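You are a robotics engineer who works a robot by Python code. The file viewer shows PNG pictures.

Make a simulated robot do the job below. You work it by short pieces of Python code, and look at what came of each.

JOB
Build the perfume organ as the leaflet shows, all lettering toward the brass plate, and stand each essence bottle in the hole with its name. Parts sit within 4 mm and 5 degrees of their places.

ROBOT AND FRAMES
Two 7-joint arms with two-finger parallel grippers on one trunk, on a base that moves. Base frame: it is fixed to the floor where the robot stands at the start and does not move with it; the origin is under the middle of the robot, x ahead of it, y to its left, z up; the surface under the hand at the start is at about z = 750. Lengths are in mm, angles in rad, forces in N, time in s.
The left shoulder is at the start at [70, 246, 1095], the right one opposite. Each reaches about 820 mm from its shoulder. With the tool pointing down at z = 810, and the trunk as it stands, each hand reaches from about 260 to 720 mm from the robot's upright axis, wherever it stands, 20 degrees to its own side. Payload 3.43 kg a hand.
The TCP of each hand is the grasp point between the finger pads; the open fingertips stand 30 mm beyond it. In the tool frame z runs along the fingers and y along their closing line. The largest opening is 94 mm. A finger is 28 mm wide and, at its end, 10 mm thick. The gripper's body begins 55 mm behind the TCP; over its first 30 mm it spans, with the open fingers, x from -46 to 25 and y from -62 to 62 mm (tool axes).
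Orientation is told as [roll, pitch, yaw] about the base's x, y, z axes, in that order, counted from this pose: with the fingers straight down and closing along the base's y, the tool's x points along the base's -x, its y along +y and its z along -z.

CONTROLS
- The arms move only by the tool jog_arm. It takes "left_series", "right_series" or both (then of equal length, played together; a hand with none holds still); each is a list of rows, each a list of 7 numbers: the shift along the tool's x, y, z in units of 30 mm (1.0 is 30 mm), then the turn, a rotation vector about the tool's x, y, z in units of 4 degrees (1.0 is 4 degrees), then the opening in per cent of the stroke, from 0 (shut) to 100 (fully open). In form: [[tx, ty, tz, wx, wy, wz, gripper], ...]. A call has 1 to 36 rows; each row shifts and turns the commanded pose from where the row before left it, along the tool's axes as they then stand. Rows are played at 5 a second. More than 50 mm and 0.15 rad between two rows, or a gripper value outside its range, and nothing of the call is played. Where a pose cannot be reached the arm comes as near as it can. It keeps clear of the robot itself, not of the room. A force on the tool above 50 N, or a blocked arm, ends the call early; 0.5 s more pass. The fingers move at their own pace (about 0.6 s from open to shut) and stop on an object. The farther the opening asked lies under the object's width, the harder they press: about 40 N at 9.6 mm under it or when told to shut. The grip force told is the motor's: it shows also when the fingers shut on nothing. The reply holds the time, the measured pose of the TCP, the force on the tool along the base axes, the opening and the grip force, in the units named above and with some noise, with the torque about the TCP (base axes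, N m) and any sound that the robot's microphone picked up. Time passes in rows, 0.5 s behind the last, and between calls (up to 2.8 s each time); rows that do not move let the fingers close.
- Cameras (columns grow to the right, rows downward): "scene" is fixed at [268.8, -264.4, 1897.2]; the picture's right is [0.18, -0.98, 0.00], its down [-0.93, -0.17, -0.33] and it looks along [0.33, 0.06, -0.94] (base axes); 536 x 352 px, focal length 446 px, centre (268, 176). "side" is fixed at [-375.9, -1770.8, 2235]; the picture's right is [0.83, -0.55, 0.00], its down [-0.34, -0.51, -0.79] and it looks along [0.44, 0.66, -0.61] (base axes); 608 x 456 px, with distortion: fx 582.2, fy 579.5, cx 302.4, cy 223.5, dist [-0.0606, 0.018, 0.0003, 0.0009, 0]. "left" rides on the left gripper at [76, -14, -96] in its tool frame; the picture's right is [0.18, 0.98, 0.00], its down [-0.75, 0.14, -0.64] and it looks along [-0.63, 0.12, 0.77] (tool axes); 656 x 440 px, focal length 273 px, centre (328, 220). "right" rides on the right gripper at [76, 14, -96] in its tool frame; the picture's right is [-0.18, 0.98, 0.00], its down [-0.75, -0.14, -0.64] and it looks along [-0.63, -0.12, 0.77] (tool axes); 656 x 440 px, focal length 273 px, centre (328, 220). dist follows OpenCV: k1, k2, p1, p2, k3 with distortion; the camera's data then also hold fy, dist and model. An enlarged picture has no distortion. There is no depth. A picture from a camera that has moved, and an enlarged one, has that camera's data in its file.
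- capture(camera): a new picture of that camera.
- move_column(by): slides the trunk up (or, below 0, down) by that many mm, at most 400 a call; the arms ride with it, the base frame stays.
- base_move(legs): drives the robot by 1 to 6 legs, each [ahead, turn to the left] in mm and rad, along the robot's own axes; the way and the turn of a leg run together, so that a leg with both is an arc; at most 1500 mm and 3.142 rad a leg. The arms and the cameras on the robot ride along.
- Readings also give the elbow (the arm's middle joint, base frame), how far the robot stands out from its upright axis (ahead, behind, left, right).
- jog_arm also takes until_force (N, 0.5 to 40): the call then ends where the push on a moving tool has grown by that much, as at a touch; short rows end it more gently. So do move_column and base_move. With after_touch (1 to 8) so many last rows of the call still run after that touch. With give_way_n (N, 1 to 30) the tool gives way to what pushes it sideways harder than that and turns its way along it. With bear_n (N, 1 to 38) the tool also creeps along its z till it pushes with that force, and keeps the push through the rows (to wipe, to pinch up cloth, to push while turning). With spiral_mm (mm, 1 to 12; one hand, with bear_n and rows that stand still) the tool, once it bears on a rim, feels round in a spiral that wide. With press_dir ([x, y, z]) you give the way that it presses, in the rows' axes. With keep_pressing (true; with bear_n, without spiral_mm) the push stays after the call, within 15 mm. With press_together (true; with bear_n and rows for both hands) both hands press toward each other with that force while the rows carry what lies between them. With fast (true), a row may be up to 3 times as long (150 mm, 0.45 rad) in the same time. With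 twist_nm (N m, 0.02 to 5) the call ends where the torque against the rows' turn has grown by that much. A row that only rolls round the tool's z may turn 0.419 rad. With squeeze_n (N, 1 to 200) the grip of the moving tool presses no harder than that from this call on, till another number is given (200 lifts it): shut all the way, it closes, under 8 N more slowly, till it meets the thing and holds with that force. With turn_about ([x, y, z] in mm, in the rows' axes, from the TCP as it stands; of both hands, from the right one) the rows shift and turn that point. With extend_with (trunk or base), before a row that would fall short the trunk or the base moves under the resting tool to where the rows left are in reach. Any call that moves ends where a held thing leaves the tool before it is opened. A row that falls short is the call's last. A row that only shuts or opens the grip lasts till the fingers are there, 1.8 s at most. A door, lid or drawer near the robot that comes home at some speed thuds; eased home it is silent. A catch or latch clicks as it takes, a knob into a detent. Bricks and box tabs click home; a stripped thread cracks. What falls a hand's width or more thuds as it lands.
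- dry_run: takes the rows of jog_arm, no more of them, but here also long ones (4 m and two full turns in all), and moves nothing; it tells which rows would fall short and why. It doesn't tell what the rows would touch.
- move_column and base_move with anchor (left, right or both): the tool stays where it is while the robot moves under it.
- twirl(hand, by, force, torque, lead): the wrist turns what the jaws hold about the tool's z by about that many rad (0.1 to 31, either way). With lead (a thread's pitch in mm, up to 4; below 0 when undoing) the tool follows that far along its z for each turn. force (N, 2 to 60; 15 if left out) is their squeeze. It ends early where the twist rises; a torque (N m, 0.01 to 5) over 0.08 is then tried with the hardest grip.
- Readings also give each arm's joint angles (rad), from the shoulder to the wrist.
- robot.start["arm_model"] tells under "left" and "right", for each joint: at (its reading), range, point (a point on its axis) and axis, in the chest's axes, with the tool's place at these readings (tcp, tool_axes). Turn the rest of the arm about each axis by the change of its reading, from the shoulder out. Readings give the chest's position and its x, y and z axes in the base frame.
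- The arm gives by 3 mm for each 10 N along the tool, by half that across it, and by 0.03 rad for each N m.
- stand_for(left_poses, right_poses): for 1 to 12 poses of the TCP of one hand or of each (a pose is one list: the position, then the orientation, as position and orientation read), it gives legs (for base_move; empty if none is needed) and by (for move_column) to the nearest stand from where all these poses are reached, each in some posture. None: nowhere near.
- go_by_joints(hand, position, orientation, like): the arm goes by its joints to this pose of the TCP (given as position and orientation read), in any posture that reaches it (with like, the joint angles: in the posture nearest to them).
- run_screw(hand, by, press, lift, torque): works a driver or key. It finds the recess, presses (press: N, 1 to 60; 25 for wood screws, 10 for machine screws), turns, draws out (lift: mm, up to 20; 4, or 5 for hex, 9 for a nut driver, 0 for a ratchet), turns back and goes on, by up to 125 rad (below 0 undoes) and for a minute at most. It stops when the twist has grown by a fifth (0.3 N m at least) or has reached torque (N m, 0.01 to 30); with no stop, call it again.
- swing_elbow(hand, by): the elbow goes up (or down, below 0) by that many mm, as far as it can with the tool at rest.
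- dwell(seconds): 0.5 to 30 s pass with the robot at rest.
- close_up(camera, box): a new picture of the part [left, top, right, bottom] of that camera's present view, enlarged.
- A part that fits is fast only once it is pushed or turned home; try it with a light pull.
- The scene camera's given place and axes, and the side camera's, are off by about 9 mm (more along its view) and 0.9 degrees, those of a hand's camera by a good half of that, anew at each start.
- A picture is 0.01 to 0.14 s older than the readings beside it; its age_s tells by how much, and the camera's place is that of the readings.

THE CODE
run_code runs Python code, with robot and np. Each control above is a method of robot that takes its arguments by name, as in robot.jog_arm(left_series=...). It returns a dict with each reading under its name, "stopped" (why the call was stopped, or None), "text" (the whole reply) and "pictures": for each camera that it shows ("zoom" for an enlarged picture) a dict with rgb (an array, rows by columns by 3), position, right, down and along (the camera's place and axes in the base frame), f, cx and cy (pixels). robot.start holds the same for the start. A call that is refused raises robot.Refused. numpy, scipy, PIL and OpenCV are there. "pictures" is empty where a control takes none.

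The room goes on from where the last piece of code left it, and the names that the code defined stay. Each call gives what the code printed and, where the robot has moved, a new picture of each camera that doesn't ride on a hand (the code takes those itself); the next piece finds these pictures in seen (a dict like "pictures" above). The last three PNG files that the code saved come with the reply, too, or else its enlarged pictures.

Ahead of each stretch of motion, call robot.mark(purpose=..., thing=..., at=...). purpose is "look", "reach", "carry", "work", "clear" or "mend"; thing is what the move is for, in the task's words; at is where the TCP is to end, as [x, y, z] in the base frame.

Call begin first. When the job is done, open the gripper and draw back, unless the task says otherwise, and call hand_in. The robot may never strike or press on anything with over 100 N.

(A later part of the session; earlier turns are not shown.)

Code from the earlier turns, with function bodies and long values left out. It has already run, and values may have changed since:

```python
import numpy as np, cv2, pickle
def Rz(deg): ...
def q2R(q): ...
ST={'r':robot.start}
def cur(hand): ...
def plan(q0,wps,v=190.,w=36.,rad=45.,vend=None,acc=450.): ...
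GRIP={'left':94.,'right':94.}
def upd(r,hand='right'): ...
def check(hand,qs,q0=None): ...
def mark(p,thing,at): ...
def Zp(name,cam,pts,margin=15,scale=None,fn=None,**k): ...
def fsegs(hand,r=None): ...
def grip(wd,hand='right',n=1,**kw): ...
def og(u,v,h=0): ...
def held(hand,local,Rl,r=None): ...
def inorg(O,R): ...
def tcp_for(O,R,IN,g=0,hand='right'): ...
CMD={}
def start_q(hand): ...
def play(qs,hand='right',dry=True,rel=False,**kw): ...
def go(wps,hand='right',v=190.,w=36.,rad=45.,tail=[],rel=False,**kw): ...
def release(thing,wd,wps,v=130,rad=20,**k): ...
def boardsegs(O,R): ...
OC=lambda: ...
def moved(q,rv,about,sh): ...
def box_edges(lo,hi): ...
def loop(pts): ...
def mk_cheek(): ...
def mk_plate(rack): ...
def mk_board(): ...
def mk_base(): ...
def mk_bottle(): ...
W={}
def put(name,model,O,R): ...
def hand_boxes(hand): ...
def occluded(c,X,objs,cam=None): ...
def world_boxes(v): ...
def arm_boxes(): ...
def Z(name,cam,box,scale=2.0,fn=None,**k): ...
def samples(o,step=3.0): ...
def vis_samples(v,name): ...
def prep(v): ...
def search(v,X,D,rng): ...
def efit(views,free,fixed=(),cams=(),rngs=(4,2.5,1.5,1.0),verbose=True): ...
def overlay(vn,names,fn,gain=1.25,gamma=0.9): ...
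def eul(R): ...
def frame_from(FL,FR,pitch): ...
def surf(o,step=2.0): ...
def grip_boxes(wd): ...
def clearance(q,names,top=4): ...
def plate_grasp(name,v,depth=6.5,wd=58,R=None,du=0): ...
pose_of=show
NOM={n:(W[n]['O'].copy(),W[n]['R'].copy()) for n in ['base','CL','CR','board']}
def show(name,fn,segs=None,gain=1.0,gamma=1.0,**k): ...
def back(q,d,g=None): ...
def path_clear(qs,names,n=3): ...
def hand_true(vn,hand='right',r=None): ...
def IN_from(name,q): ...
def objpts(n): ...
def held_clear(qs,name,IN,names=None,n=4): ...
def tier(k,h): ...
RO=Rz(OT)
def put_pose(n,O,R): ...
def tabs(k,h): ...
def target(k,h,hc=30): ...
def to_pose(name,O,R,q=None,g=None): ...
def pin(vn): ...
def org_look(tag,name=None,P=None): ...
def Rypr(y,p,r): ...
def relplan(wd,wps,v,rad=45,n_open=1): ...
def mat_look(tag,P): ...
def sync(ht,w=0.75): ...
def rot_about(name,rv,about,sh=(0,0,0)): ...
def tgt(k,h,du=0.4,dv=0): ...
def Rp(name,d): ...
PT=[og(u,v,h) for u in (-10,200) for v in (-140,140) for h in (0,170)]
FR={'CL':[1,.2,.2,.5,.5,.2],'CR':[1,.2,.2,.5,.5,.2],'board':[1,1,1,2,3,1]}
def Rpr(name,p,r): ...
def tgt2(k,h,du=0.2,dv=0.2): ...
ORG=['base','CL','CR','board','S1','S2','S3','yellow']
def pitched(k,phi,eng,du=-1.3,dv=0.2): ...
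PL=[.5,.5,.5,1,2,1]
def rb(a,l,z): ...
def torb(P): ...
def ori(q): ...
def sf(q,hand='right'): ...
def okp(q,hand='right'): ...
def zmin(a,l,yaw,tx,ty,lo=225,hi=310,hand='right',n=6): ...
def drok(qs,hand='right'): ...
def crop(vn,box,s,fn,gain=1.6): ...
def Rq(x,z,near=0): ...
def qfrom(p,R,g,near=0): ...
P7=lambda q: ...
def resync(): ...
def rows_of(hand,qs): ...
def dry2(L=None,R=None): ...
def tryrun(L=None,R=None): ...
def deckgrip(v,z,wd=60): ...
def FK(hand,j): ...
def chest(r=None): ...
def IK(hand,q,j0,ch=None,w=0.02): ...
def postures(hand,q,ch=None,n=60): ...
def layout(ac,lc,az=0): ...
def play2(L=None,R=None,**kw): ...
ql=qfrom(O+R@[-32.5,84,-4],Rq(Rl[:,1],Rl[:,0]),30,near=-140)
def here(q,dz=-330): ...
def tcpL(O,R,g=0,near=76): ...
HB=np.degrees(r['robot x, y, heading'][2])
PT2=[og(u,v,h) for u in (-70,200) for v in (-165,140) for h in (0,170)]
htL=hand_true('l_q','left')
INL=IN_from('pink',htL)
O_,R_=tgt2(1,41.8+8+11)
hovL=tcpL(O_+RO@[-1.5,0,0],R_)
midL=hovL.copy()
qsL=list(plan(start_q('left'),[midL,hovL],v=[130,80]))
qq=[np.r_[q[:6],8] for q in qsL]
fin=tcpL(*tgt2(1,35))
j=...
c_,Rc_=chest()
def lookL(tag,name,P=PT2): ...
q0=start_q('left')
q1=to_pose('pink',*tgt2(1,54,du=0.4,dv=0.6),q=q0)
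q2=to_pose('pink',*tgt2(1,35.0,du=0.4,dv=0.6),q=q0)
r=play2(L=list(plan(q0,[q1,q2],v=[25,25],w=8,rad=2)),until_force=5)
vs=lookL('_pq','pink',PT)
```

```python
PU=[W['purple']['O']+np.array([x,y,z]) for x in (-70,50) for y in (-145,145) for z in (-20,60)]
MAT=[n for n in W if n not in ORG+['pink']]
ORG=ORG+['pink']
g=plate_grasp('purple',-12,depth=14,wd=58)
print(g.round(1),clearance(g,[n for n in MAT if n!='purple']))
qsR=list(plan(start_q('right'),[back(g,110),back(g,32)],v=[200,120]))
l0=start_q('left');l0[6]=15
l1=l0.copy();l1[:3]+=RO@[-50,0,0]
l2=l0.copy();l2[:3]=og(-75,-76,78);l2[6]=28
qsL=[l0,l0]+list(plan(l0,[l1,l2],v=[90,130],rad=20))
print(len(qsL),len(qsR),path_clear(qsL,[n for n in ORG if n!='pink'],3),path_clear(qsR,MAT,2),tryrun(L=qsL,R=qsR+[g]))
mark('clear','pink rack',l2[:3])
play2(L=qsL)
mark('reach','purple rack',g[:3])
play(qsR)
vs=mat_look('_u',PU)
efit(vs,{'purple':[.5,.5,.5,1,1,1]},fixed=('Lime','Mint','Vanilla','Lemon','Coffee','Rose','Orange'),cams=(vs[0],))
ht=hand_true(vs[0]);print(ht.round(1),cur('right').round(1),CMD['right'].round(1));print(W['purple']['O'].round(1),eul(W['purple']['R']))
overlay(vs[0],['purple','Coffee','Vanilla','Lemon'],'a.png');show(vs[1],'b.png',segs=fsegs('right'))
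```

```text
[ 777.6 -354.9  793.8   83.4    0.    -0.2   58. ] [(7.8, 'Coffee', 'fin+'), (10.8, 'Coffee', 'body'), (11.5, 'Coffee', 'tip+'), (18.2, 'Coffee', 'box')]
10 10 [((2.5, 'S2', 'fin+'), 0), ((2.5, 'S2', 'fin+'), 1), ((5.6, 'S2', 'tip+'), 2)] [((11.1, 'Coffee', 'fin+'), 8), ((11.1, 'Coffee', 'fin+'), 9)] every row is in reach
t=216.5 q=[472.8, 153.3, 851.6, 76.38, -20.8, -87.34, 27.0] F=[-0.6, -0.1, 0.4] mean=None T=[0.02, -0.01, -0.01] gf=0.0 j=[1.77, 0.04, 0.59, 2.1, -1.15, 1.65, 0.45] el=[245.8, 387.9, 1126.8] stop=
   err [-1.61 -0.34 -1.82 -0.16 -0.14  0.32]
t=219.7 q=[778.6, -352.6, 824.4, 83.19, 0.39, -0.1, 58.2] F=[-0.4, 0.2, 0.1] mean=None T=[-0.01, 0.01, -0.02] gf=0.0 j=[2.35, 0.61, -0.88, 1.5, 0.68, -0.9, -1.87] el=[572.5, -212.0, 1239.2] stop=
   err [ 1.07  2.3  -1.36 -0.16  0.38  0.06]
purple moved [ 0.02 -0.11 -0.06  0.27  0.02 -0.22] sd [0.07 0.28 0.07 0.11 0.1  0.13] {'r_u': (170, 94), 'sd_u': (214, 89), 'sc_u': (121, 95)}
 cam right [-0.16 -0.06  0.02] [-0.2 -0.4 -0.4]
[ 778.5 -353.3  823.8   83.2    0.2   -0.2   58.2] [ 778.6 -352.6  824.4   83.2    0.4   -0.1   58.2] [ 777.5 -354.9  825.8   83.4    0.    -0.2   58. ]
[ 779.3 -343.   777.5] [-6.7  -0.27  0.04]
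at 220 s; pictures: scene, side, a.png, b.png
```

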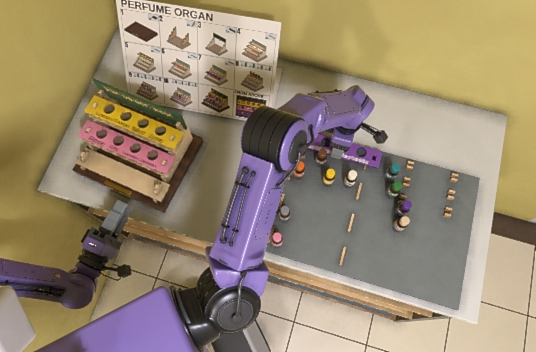

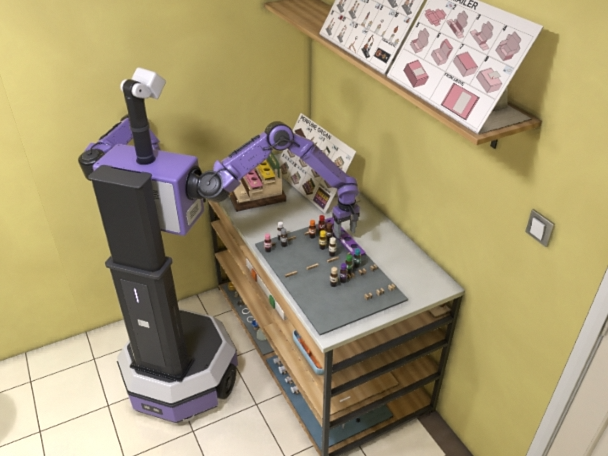

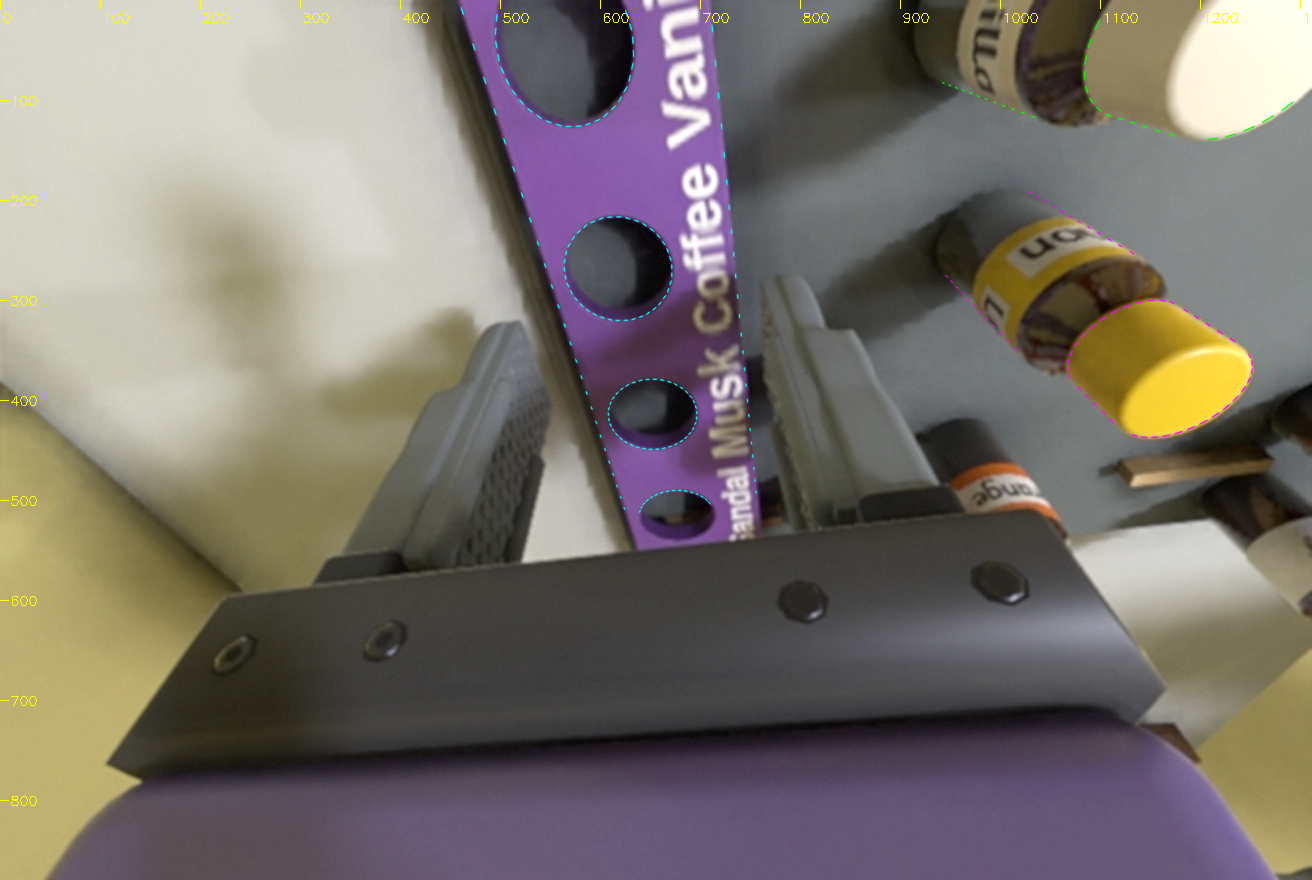

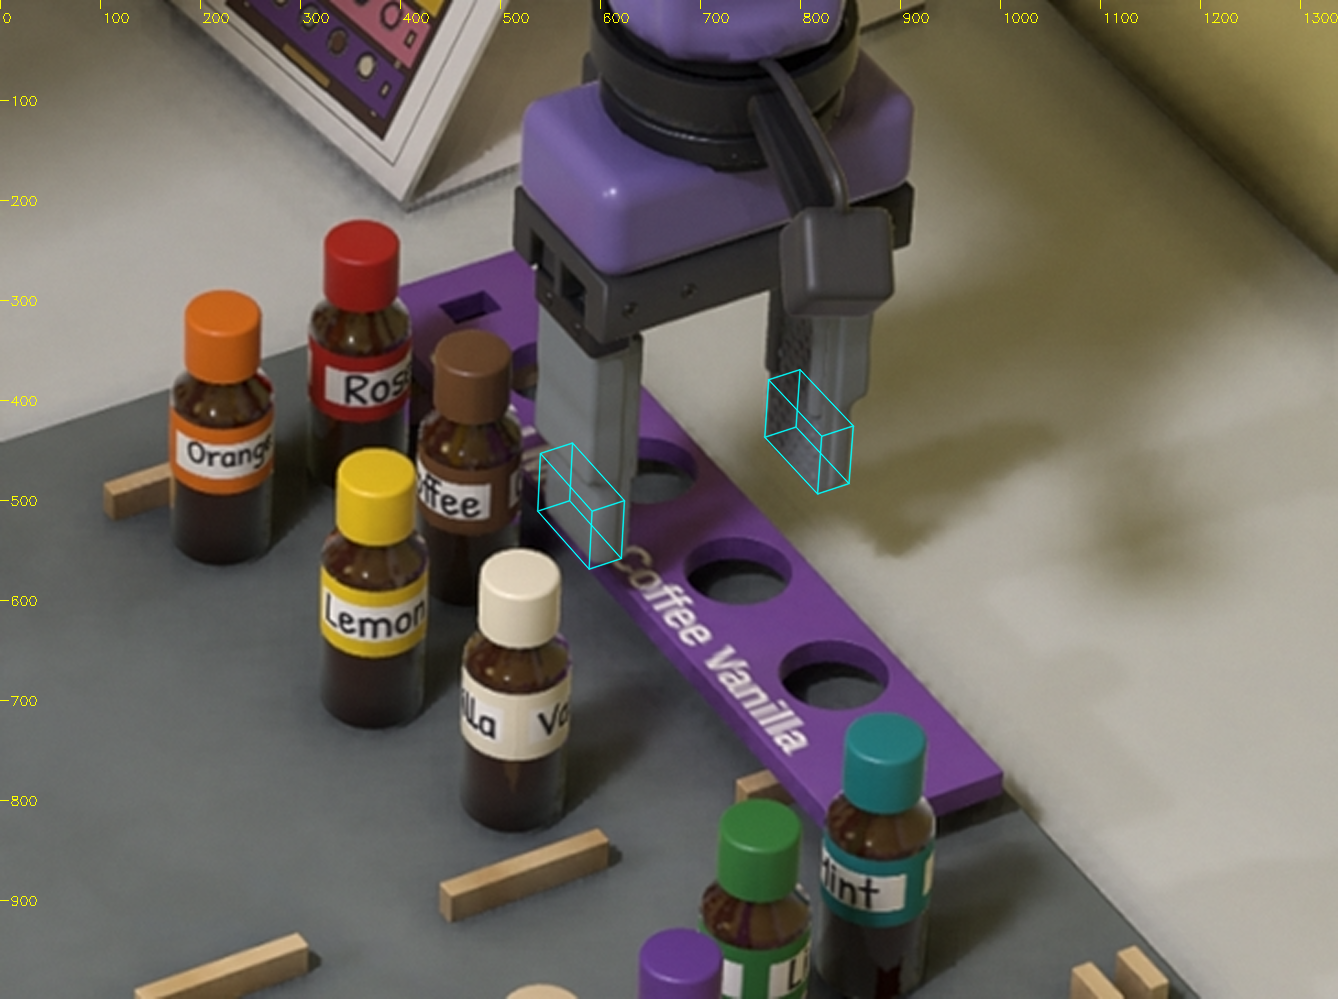

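```python
sync(ht,0.8)
g=plate_grasp('purple',-12.5,depth=14.5,wd=58)
r=go([back(g,22),g],v=70,rad=5,until_force=5);print(r['stopped'])
grip(0,squeeze_n=200)
vs=mat_look('_ug',PU)
efit(vs,{'purple':[.5,.5,1,1,1,.5]},fixed=('Lime','Mint','Vanilla','Lemon','Coffee','Rose','Orange'),cams=(vs[0],))
ht=hand_true(vs[0]);print(ht.round(1),cur('right').round(1),CMD['right'].round(1))
IN=IN_from('purple',ht);print(IN[0].round(2),IN[1].round(3))
overlay(vs[0],['purple','Coffee','Vanilla','Lemon'],'a.png')
sync(ht,0.5);q0=start_q('right')
ho=tcp_for(og(6,0,82),RO,IN)
a=q0.copy();a[:3]+=[2,0,40]
b=q0.copy();b[:3]=[776,-352,905]
c=np.array([660,-110,955,79,0,0,0.]);d=ho.copy();d[:3]+=[0,-10,72]
qs=plan(q0,[a,b,c,d,ho],v=[100,160,200,200,110])
qq=[np.r_[q[:6],49] for q in qs]
print(ho.round(1),len(qs),held_clear(qs[1:],'purple',IN,n=5),path_clear(qq[1:],[n for n in W if n!='purple'],3),check('right',qs))
```

```text
t=221.4 q=[777.5, -354.6, 795.4, 83.08, -0.17, 0.02, 58.2] F=[0.3, 0.0, -0.4] mean=None T=[-0.01, -0.01, 0.03] gf=0.2 j=[2.28, 0.66, -0.82, 1.47, 0.66, -0.83, -1.88] el=[579.0, -215.7, 1220.3] stop=
   err [-0.29  0.8   2.36 -0.22 -0.18  0.29]
None
t=222.3 q=[777.5, -354.6, 795.3, 83.19, -0.1, -0.33, 49.0] F=[0.1, 0.2, 1.8] mean=[-0.11, -0.14, 0.52] T=[0.07, 0.08, 0.04] gf=39.9 j=[2.28, 0.66, -0.82, 1.47, 0.66, -0.82, -1.89] el=[577.7, -217.0, 1220.8] stop=
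purple moved [-0.02 -0.26  0.03  0.5   0.05  0.13] sd [0.08 0.3  0.09 0.13 0.1  0.13] {'r_ug': (131, 93), 'sd_ug': (187, 87), 'sc_ug': (107, 95)}
 cam right [-0.09  0.02  0.  ] [ 0.9 -0.3 -1.6]
[ 778.4 -355.   793.6   83.2   -0.2   -0.3   49. ] [ 777.5 -354.6  795.3   83.2   -0.1   -0.3   49. ] [ 777.8 -355.4  793.    83.3    0.    -0.3   58. ]
[-12.16   0.06  15.89] [[-0.002 -1.     0.003]
 [-1.     0.002  0.003]
 [-0.003 -0.003 -1.   ]]
[568.4 196.3 873.3  76.   -0.1   0.2   0. ] 23 [(9.7, 'board', 10), (12.5, 'Coffee', 0), (14.7, 'Rose', 0), (19.7, 'CL', 21), (20.2, 'CR', 21)] [((11.8, 'Coffee', 'fin+'), 0), ((14.3, 'Coffee', 'fin+'), 1), ((18.0, 'Coffee', 'tip+'), 2)] every row is in reach
at 222 s; pictures: scene, side, a.png
```

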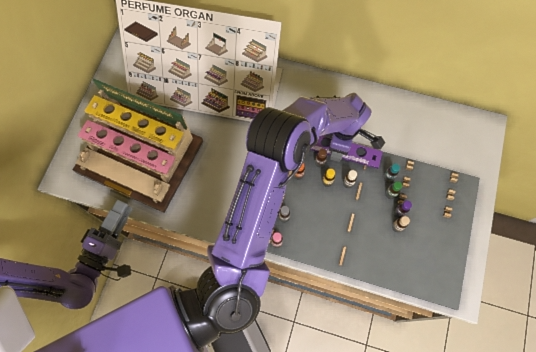

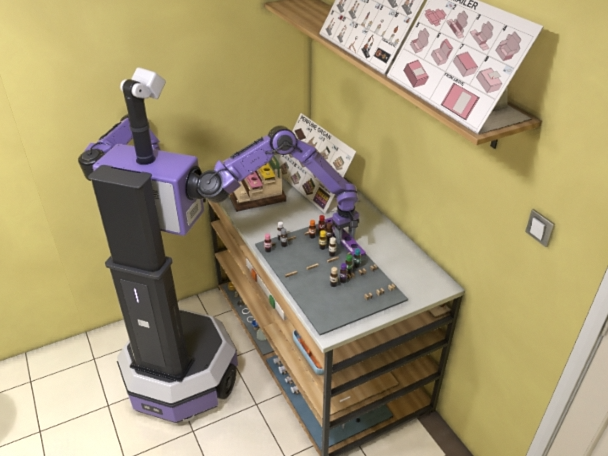

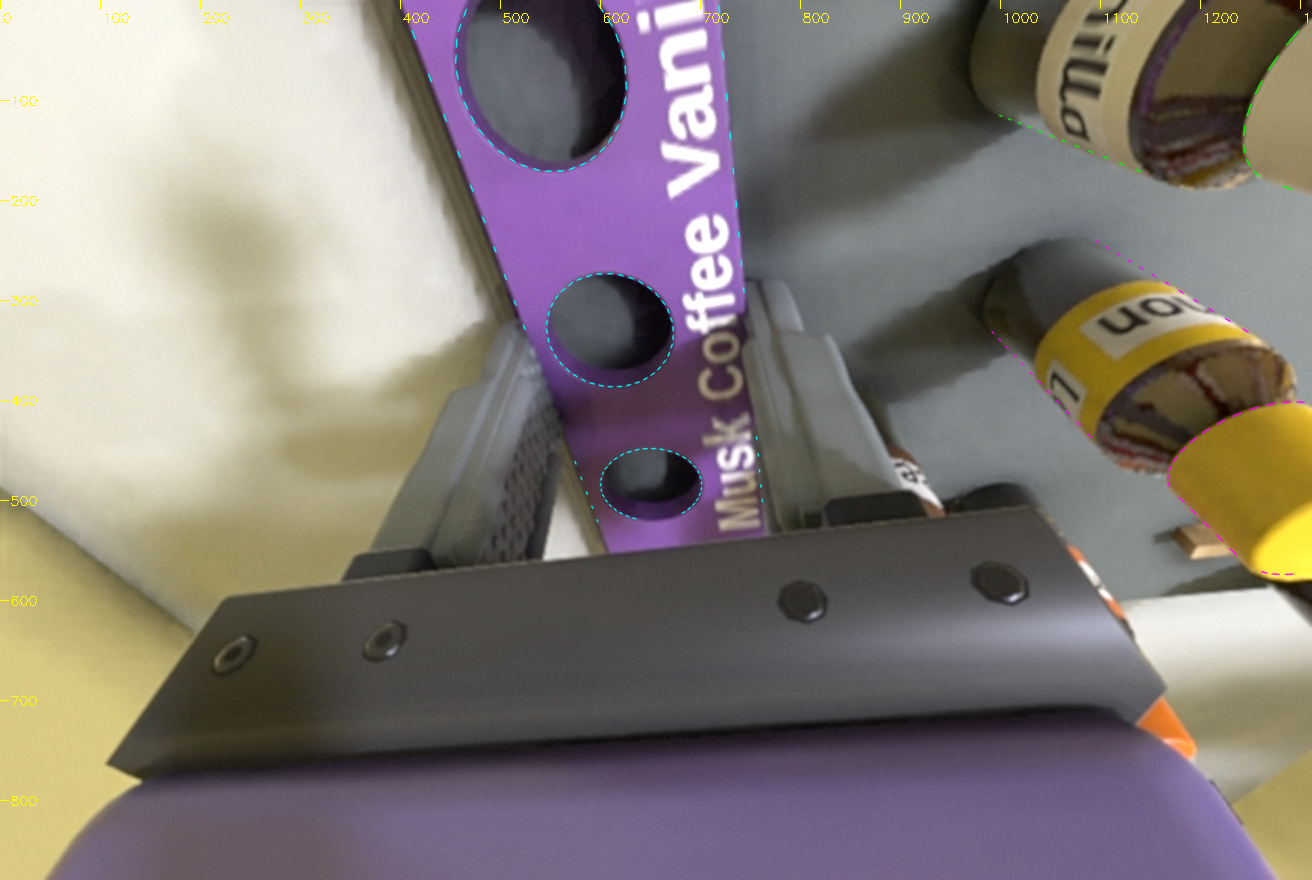

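```python
b=q0.copy();b[:3]=[772,-350,925]
c=np.array([672,-140,1010,79,0,0,0.]);d=ho.copy();d[:3]+=[4,-15,100]
qs=plan(q0,[a,b,c,d,ho],v=[100,160,200,200,120])
hc=held_clear(qs[4:],'purple',IN,n=6);print(len(qs),hc)
assert hc[0][0]>18
mark('carry','purple rack',ho[:3])
r=play(qs);print(r['stopped'])
PT3=[og(u,v,h) for u in (-60,200) for v in (-150,140) for h in (0,150)]
put_pose('purple',*held('right',*IN));W['purple']['O'][2]-=1.2
Zp('sc_hu','scene',PT3,10);Zp('sd_hu','side',PT3,10);Z('l_hu','left',[0,0,656,440],2.0);Z('r_hu','right',[0,0,656,440],2.0)
vs=['l_hu','sd_hu','sc_hu','r_hu'];pose_of('purple')
efit(vs,{'purple':[1,1,1,2,2,2]},fixed=ORG,cams=(vs[0],vs[3]),rngs=(6,4,2.5,1.5,1))
pose_of('purple');htL=hand_true('l_hu','left');ht=hand_true('r_hu');print(htL.round(1),CMD['left'].round(1),IN_from('purple',ht)[0].round(1))
overlay(vs[0],['purple','CL','CR','base','pink'],'a.png');overlay(vs[1],['purple','CL','CR','base','pink'],'b.png');overlay(vs[3],['purple','CL','CR','base','pink'],'c.png')
```

```text
25 [(19.7, 'CL', 20), (20.2, 'CR', 20), (29.7, 'pink', 19), (36.0, 'S2', 20), (39.2, 'board', 8), (46.2, 'Coffee', 0)]
t=227.9 q=[565.6, 194.8, 876.5, 76.32, -0.07, 0.43, 49.0] F=[-0.4, -0.5, -0.4] mean=None T=[0.0, 0.02, 0.02] gf=40.1 j=[2.48, -0.2, 0.25, 1.75, 0.22, -0.83, -0.14] el=[434.5, -0.4, 1302.4] stop=
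   err [-2.82 -1.46  3.15  0.29  0.05  0.21]
None
purple (array([ 3.49, -2.09, 83.95]), array([0.  , 0.21, 0.29]))
purple moved [ 0.01 -0.58  0.15 -0.33  1.78 -0.37] sd [0.1  0.24 0.09 0.14 0.18 0.17] {'l_hu': (158, 47), 'sd_hu': (154, 67), 'r_hu': (119, 91)}
 cam right [ 0.01 -0.15  0.07] [ 0.3  2.1 -2.1]
 cam left [ 0.15 -0.22 -0.13] [ 1.3  2.1 -1.6]
purple (array([ 3.15, -0.31, 83.59]), array([ 0.01, -0.37,  0.44]))
[474.2 155.3 850.5  76.3 -20.9 -87.6  27. ] [474.4 153.6 853.4  76.5 -20.7 -87.7  28. ] [-11.7   0.3  15.5]
at 228 s; pictures: scene, side, a.png, b.png, c.png
```

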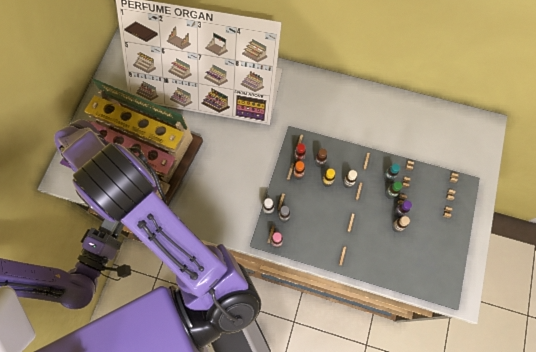

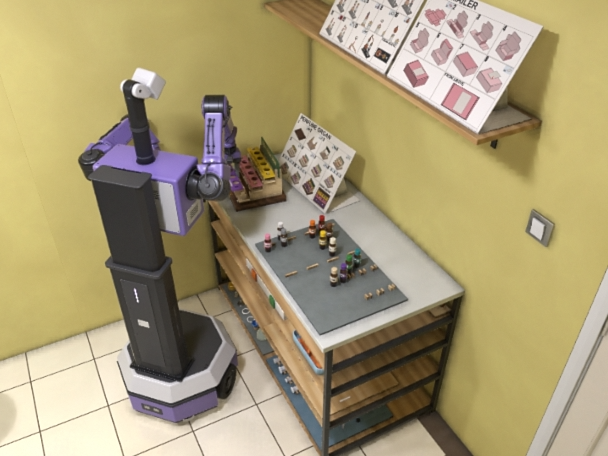

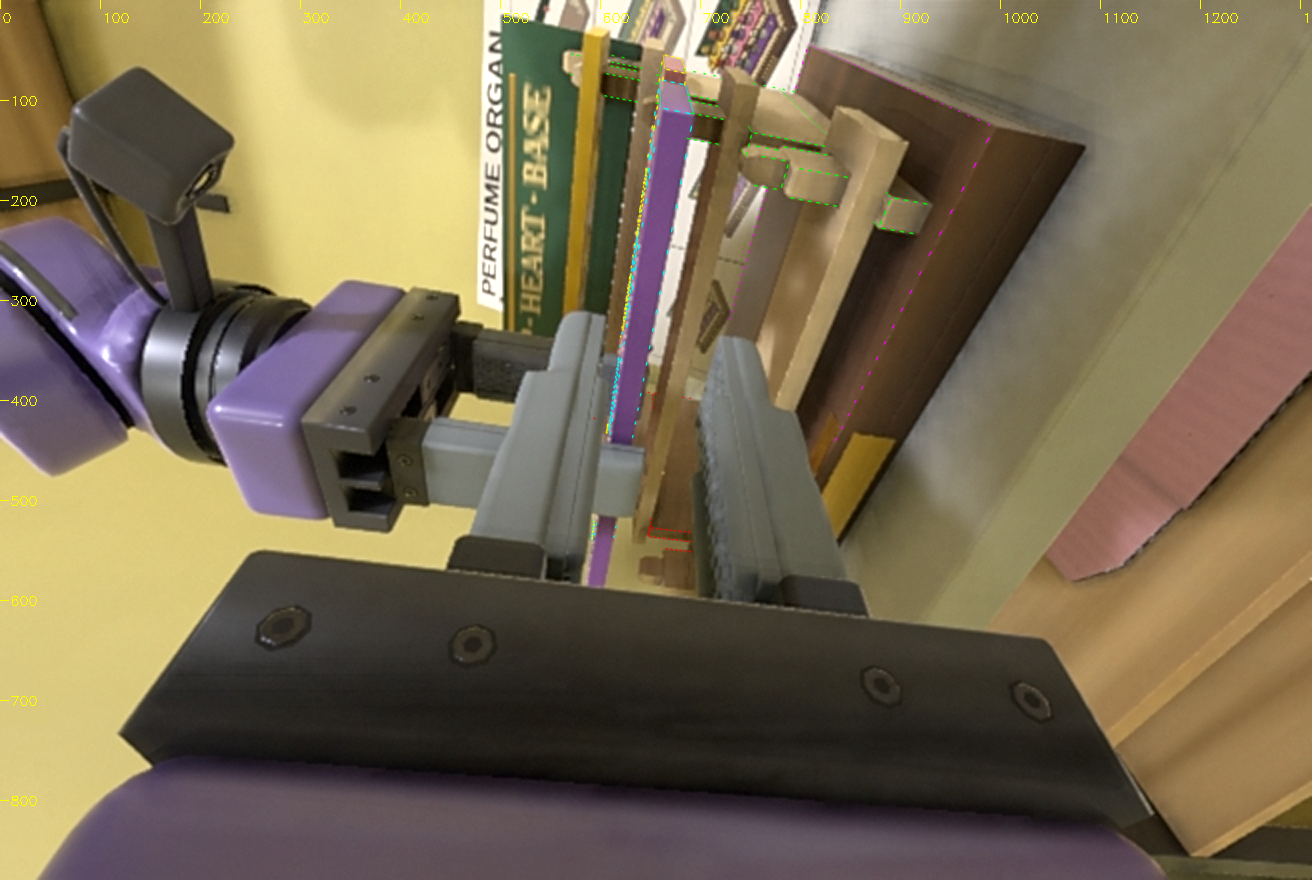

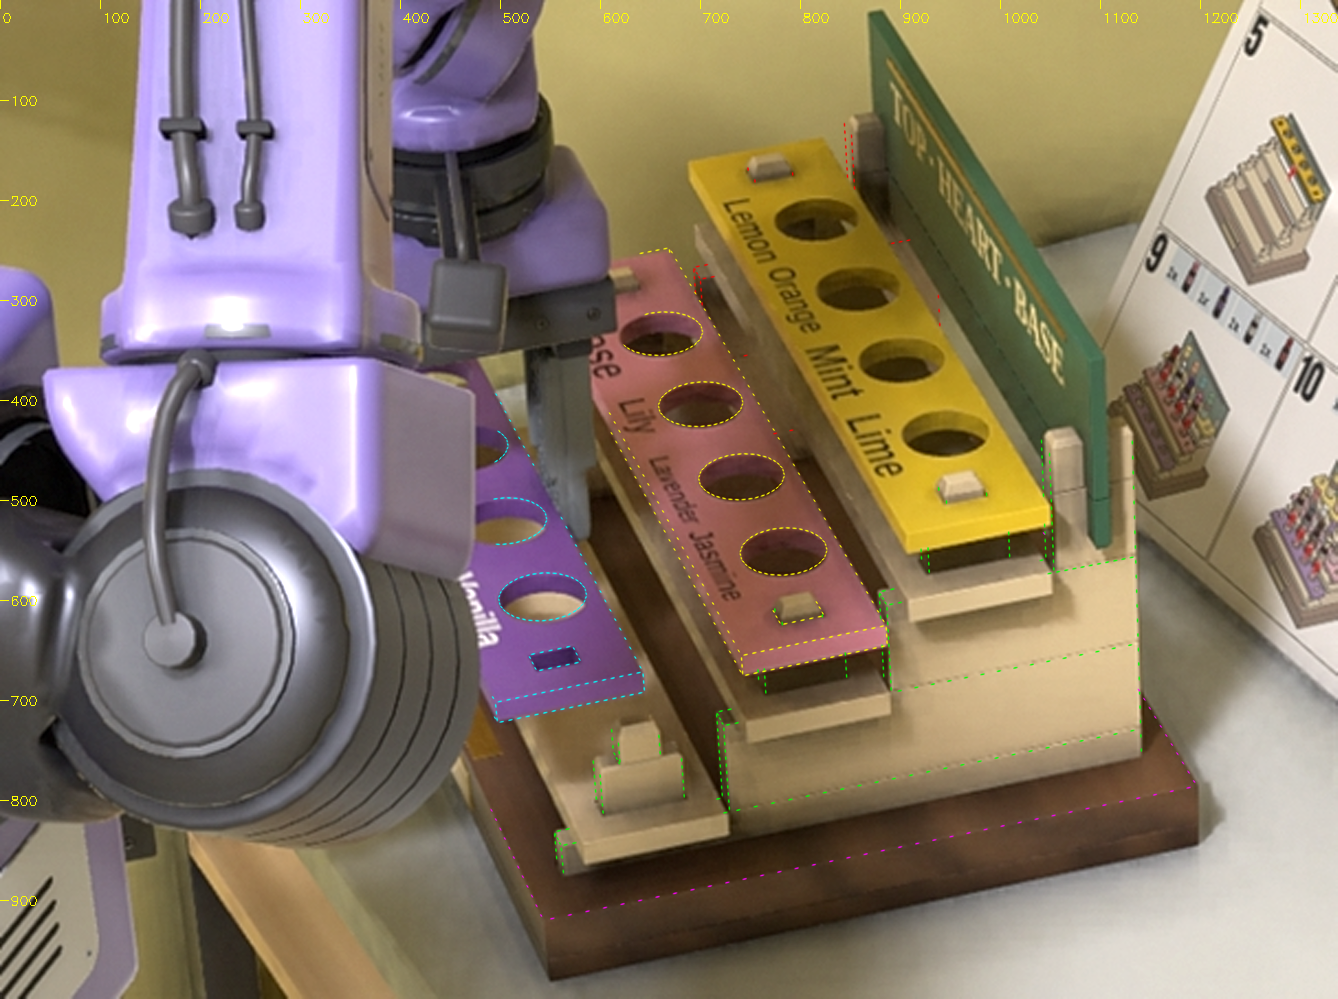

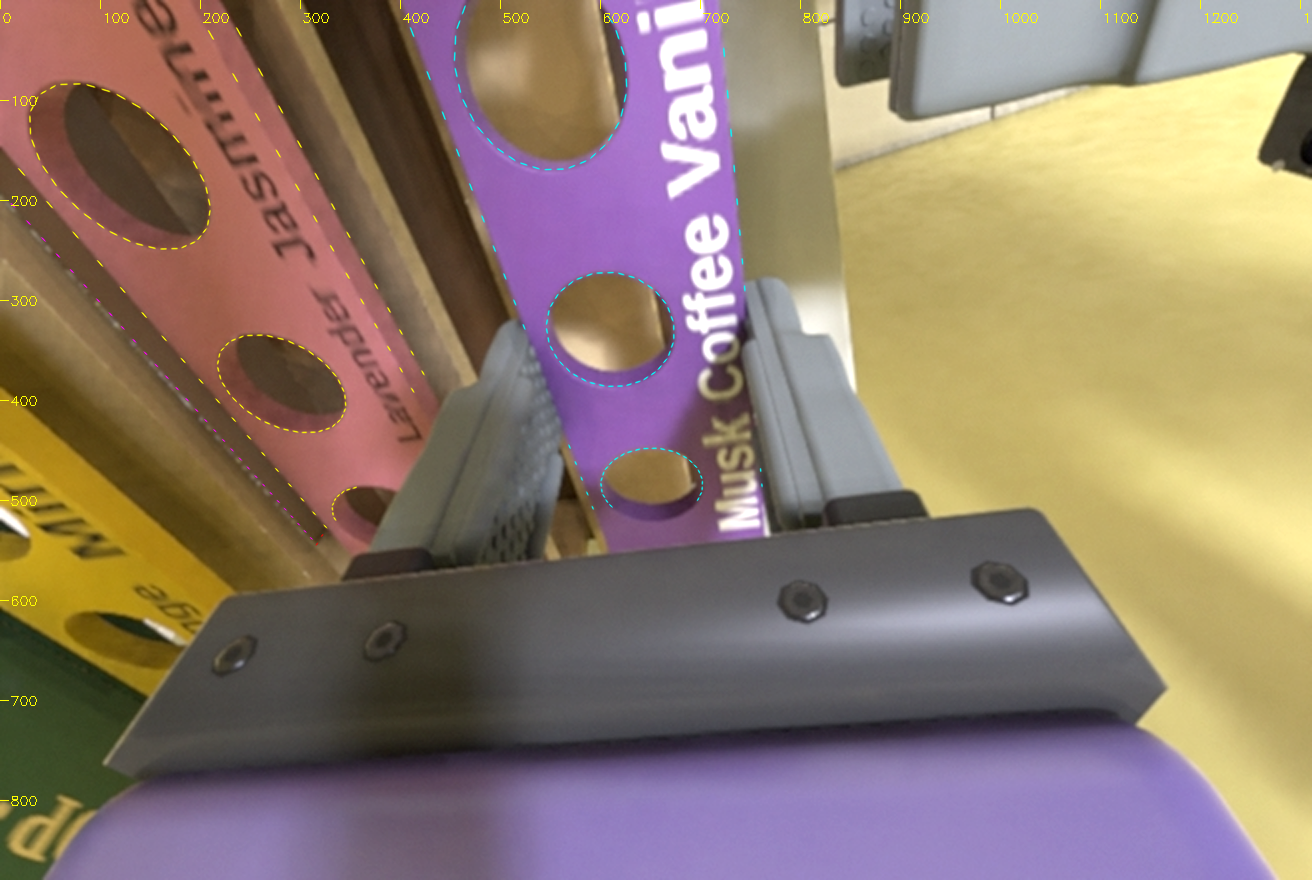

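```python
import inspect
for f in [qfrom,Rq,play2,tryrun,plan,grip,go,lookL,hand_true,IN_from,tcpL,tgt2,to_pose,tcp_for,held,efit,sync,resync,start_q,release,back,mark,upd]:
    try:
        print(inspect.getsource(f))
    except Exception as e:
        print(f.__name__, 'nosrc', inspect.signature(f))
print(CMD,GRIP)
print(cur('left'),cur('right'))
```

```text
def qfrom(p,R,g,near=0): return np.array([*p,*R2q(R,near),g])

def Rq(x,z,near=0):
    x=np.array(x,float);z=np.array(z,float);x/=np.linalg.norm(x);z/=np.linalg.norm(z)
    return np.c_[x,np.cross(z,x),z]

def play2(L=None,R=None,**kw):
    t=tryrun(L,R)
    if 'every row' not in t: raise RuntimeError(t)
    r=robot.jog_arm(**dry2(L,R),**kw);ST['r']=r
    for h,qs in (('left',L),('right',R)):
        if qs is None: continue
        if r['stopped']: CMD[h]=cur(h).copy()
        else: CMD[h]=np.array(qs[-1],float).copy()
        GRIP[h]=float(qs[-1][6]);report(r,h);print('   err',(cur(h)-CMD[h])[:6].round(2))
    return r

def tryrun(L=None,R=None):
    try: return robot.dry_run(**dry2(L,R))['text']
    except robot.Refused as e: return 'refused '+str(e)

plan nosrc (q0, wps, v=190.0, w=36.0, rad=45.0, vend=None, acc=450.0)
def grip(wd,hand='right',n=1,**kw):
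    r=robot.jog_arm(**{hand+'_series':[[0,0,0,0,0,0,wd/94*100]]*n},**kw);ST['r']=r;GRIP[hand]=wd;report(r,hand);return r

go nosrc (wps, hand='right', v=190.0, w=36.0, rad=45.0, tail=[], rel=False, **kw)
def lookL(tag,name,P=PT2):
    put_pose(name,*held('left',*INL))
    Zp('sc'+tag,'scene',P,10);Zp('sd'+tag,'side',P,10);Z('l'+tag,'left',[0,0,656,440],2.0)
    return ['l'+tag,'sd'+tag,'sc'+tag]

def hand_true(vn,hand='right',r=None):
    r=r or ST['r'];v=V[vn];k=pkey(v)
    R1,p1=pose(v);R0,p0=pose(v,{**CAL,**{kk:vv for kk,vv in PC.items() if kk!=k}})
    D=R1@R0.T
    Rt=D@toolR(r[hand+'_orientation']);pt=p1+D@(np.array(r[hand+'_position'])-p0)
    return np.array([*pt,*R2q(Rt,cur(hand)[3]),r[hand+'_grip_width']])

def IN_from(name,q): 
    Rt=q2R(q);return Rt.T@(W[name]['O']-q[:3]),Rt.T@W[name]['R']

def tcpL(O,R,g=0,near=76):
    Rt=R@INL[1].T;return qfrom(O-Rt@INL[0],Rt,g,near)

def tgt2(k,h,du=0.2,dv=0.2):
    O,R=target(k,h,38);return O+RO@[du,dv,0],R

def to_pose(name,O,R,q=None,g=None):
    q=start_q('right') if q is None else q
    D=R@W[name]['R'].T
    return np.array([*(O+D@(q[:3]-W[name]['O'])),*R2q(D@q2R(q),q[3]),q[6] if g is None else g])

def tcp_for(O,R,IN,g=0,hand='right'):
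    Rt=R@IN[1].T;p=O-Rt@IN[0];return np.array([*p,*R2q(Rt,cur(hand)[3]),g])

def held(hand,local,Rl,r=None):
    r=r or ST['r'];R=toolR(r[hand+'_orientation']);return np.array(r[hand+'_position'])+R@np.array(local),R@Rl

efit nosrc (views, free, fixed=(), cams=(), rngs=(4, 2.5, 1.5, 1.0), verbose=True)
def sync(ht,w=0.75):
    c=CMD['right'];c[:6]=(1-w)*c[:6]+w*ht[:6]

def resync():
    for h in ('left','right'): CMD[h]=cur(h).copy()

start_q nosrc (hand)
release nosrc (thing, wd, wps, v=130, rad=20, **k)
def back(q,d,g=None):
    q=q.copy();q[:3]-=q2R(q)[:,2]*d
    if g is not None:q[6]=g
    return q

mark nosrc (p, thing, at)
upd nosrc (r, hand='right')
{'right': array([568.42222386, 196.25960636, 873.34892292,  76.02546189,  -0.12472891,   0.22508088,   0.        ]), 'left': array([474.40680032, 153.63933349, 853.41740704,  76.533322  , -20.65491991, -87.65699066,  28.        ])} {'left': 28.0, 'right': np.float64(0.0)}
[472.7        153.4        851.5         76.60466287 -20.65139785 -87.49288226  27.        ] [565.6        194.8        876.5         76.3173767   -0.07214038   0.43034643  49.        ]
at 228 s; pictures: none, as the robot has not moved
```

```python
O,R=W['purple']['O'],W['purple']['R']
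print(O,eul(R) if 'eul' in globals() else '',inorg('purple') if True else '')
print('htL',htL)
ql=qfrom(O+R@[-32,-76,-4], Rq(-R[:,1],R[:,0]), 28, near=76)
print(ql, ql-htL)
print(W['purple'])
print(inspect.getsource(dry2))
```

```text
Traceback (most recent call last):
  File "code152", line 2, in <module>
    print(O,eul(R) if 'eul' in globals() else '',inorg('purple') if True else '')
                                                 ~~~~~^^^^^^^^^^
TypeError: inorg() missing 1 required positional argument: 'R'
at 228 s; pictures: none, as the robot has not moved
```

```python
O,R=W['purple']['O'],W['purple']['R']
print(O,inorg(O,R))
print('htL',htL)
ql=qfrom(O+R@[-32,-76,-4], Rq(-R[:,1],R[:,0]), 28, near=76)
print(ql, ql-htL)
print({k:(v if k in('O','R') else type(v)) for k,v in W['purple'].items()})
print(R)
```

```text
[568.40282229 208.42257    859.00315037] (array([ 3.15, -0.31, 83.59]), array([ 0.01, -0.37,  0.44]))
htL [474.17535861 155.26341919 850.4760728   76.28427656 -20.88451342 -87.62350735  27.        ]
[519.67809223 141.90897295 854.77916077  76.57883745 -20.95505085 -87.90652558  28.        ] [ 45.50273362 -13.35444624   4.30308796   0.29456089  -0.07053743  -0.28301823   1.        ]
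{'boxes': <class 'list'>, 'edges': <class 'list'>, 'O': array([568.40282229, 208.42257   , 859.00315037]), 'R': array([[ 0.97272379,  0.23188008, -0.0063293 ],
       [-0.23187672,  0.97274435,  0.0012703 ],
       [ 0.00645135,  0.00023197,  0.99997916]])}
[[ 0.97272379  0.23188008 -0.0063293 ]
 [-0.23187672  0.97274435  0.0012703 ]
 [ 0.00645135  0.00023197  0.99997916]]
at 228 s; pictures: none, as the robot has not moved
```

```python
CMD['left'][:6]=0.2*CMD['left'][:6]+0.8*htL[:6]
CMD['left'][6]=28
qs=plan(start_q('left'),[ql],v=70,w=20)
print(len(qs),np.array(qs).round(1))
print(tryrun(L=qs))
mark('reach','purple rack',ql[:3])
r=play2(L=qs,until_force=5)
print(r['stopped'],r['left_force'] if 'left_force' in r else r.keys())
Z('l1','left',[0,0,656,440],2.0);Z('r1','right',[0,0,656,440],2.0)
show('l1','a.png');show('r1','b.png')
```

```text
5 [[480.2 153.2 851.6  76.4 -20.9 -87.7  28. ]
 [491.4 150.  852.5  76.4 -20.9 -87.7  28. ]
 [502.5 146.8 853.4  76.5 -20.9 -87.8  28. ]
 [513.7 143.6 854.3  76.5 -20.9 -87.9  28. ]
 [519.7 141.9 854.8  76.6 -21.  -87.9  28. ]]
every row is in reach
t=230.3 q=[518.6, 140.8, 854.4, 77.06, -20.7, -87.72, 27.0] F=[-0.7, -0.1, 0.1] mean=None T=[0.02, -0.05, -0.01] gf=0.1 j=[1.76, -0.02, 0.66, 1.96, -1.04, 1.53, 0.53] el=[260.9, 371.0, 1124.1] stop=
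   err [-1.08 -1.11 -0.38  0.48  0.25  0.19]
None dict_keys(['stopped', 'text', 'clock', 'left_position', 'left_orientation', 'left_ft_force', 'left_wrist_torque', 'left_grip_width', 'left_finger_force', 'left_joint angles', 'left_elbow', 'right_position', 'right_orientation', 'right_ft_force', 'right_wrist_torque', 'right_grip_width', 'right_finger_force', 'right_joint angles', 'right_elbow', "left joints allow a turn about the tool's z of", 'trunk travel left (down, up)', 'robot x, y, heading', 'stands out', 'chest position', 'chest axes', 'pictures'])
at 230 s; pictures: scene, side, a.png, b.png
```

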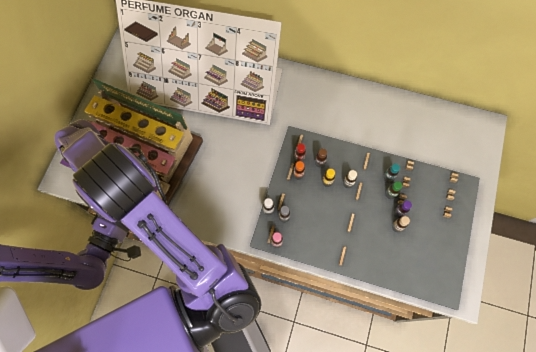

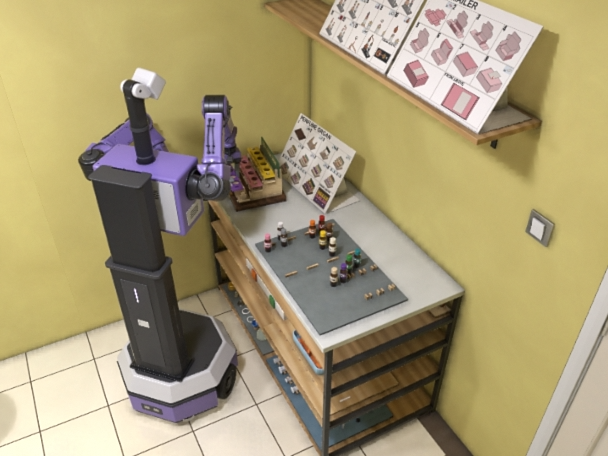

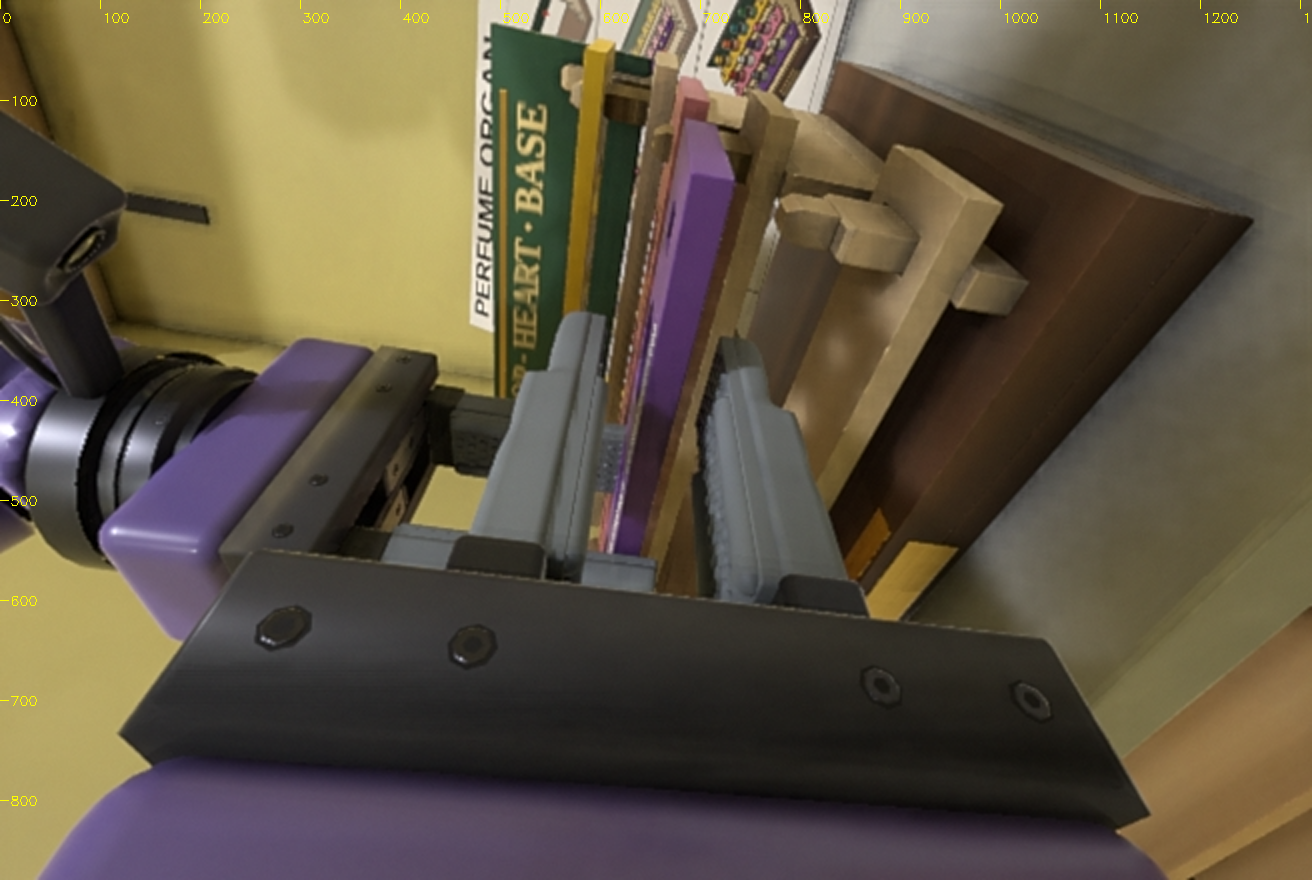

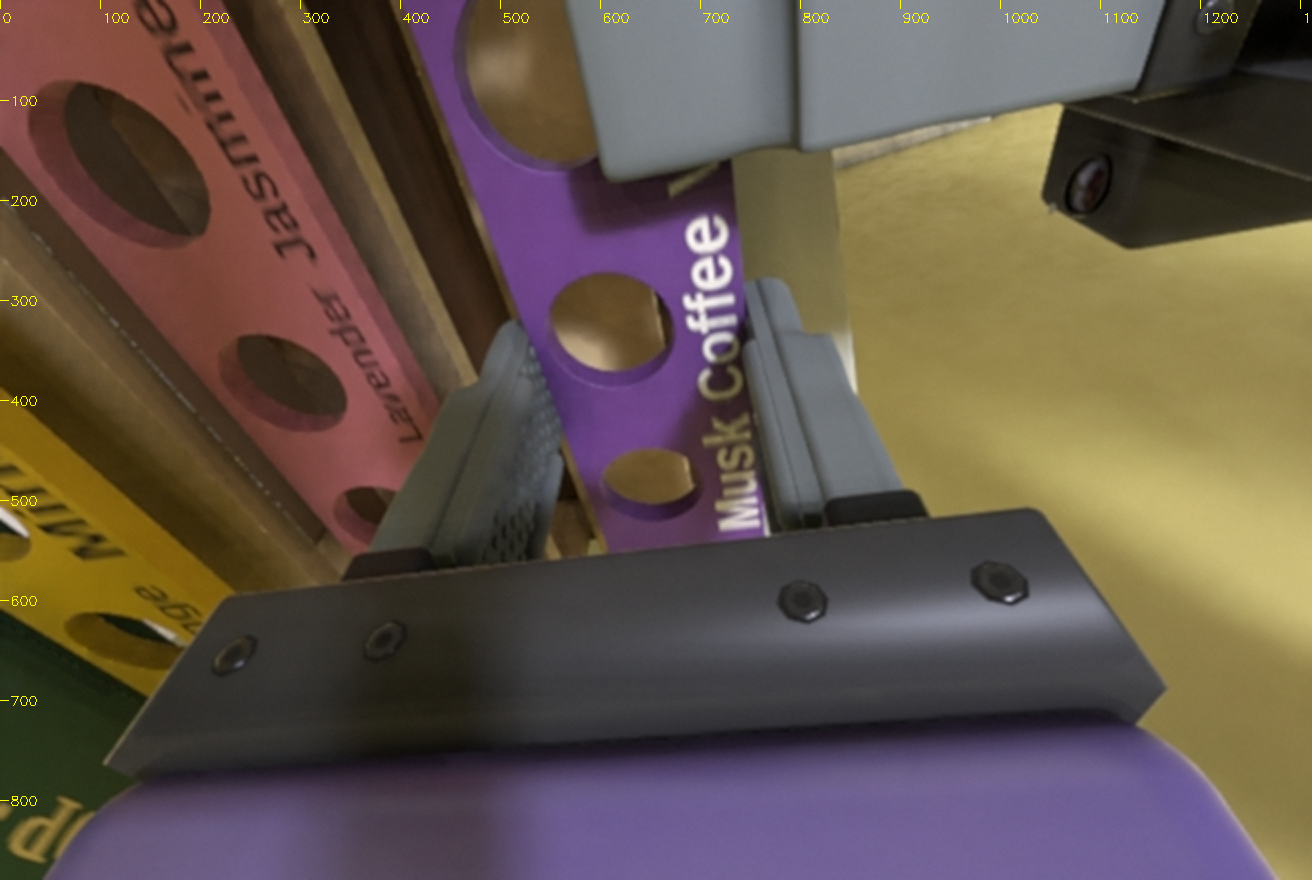

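```python
Zp('sd1','side',PT2,10);Zp('sc1','scene',PT2,10)
print(ORG, PL, FR)
res=efit(['l1','r1'],{'purple':[1,1,1,2,2,2]},fixed=[n for n in ORG],cams=['l1','r1'])
print(inorg(W['purple']['O'],W['purple']['R']))
hl=hand_true('l1','left');hr=hand_true('r1','right')
print(hl,cur('left'));print(hr,cur('right'))
print('L in rack',W['purple']['R'].T@(hl[:3]-W['purple']['O']), (W['purple']['R'].T@q2R(hl)).round(3))
overlay('l1',ORG+['purple'],'a.png')
```

```text
['base', 'CL', 'CR', 'board', 'S1', 'S2', 'S3', 'yellow', 'pink'] [0.5, 0.5, 0.5, 1, 2, 1] {'CL': [1, 0.2, 0.2, 0.5, 0.5, 0.2], 'CR': [1, 0.2, 0.2, 0.5, 0.5, 0.2], 'board': [1, 1, 1, 2, 3, 1]}
purple moved [-0.22 -1.48 -0.17  0.31  0.33 -0.01] sd [0.12 0.27 0.17 0.21 0.19 0.2 ] {'l1': (172, 60), 'r1': (103, 89)}
 cam right [ 0.01 -0.06 -0.03] [ 0.4  2.4 -1.8]
 cam left [ 0.16 -0.24 -0.11] [1.5 2.3 0.2]
(array([ 3.46,  0.02, 83.57]), array([-0.2 , -1.85,  0.27]))
[520.22991963 142.97035464 855.18682088  76.73686819 -20.92168298 -87.86996446  27.        ] [518.6        140.8        854.4         77.06358184 -20.7032012  -87.71613309  27.        ]
[566.41086089 197.12219128 874.55906001  76.28349653  -0.06645483   0.36788338  49.        ] [565.9        194.7        876.3         76.3173767   -0.07214038   0.43034643  49.        ]
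L in rack [-31.88240088 -75.24924039  -3.04221637] [[ 0.003 -0.027  1.   ]
 [-1.     0.001  0.003]
 [-0.001 -1.    -0.027]]
at 230 s; pictures: a.png
```

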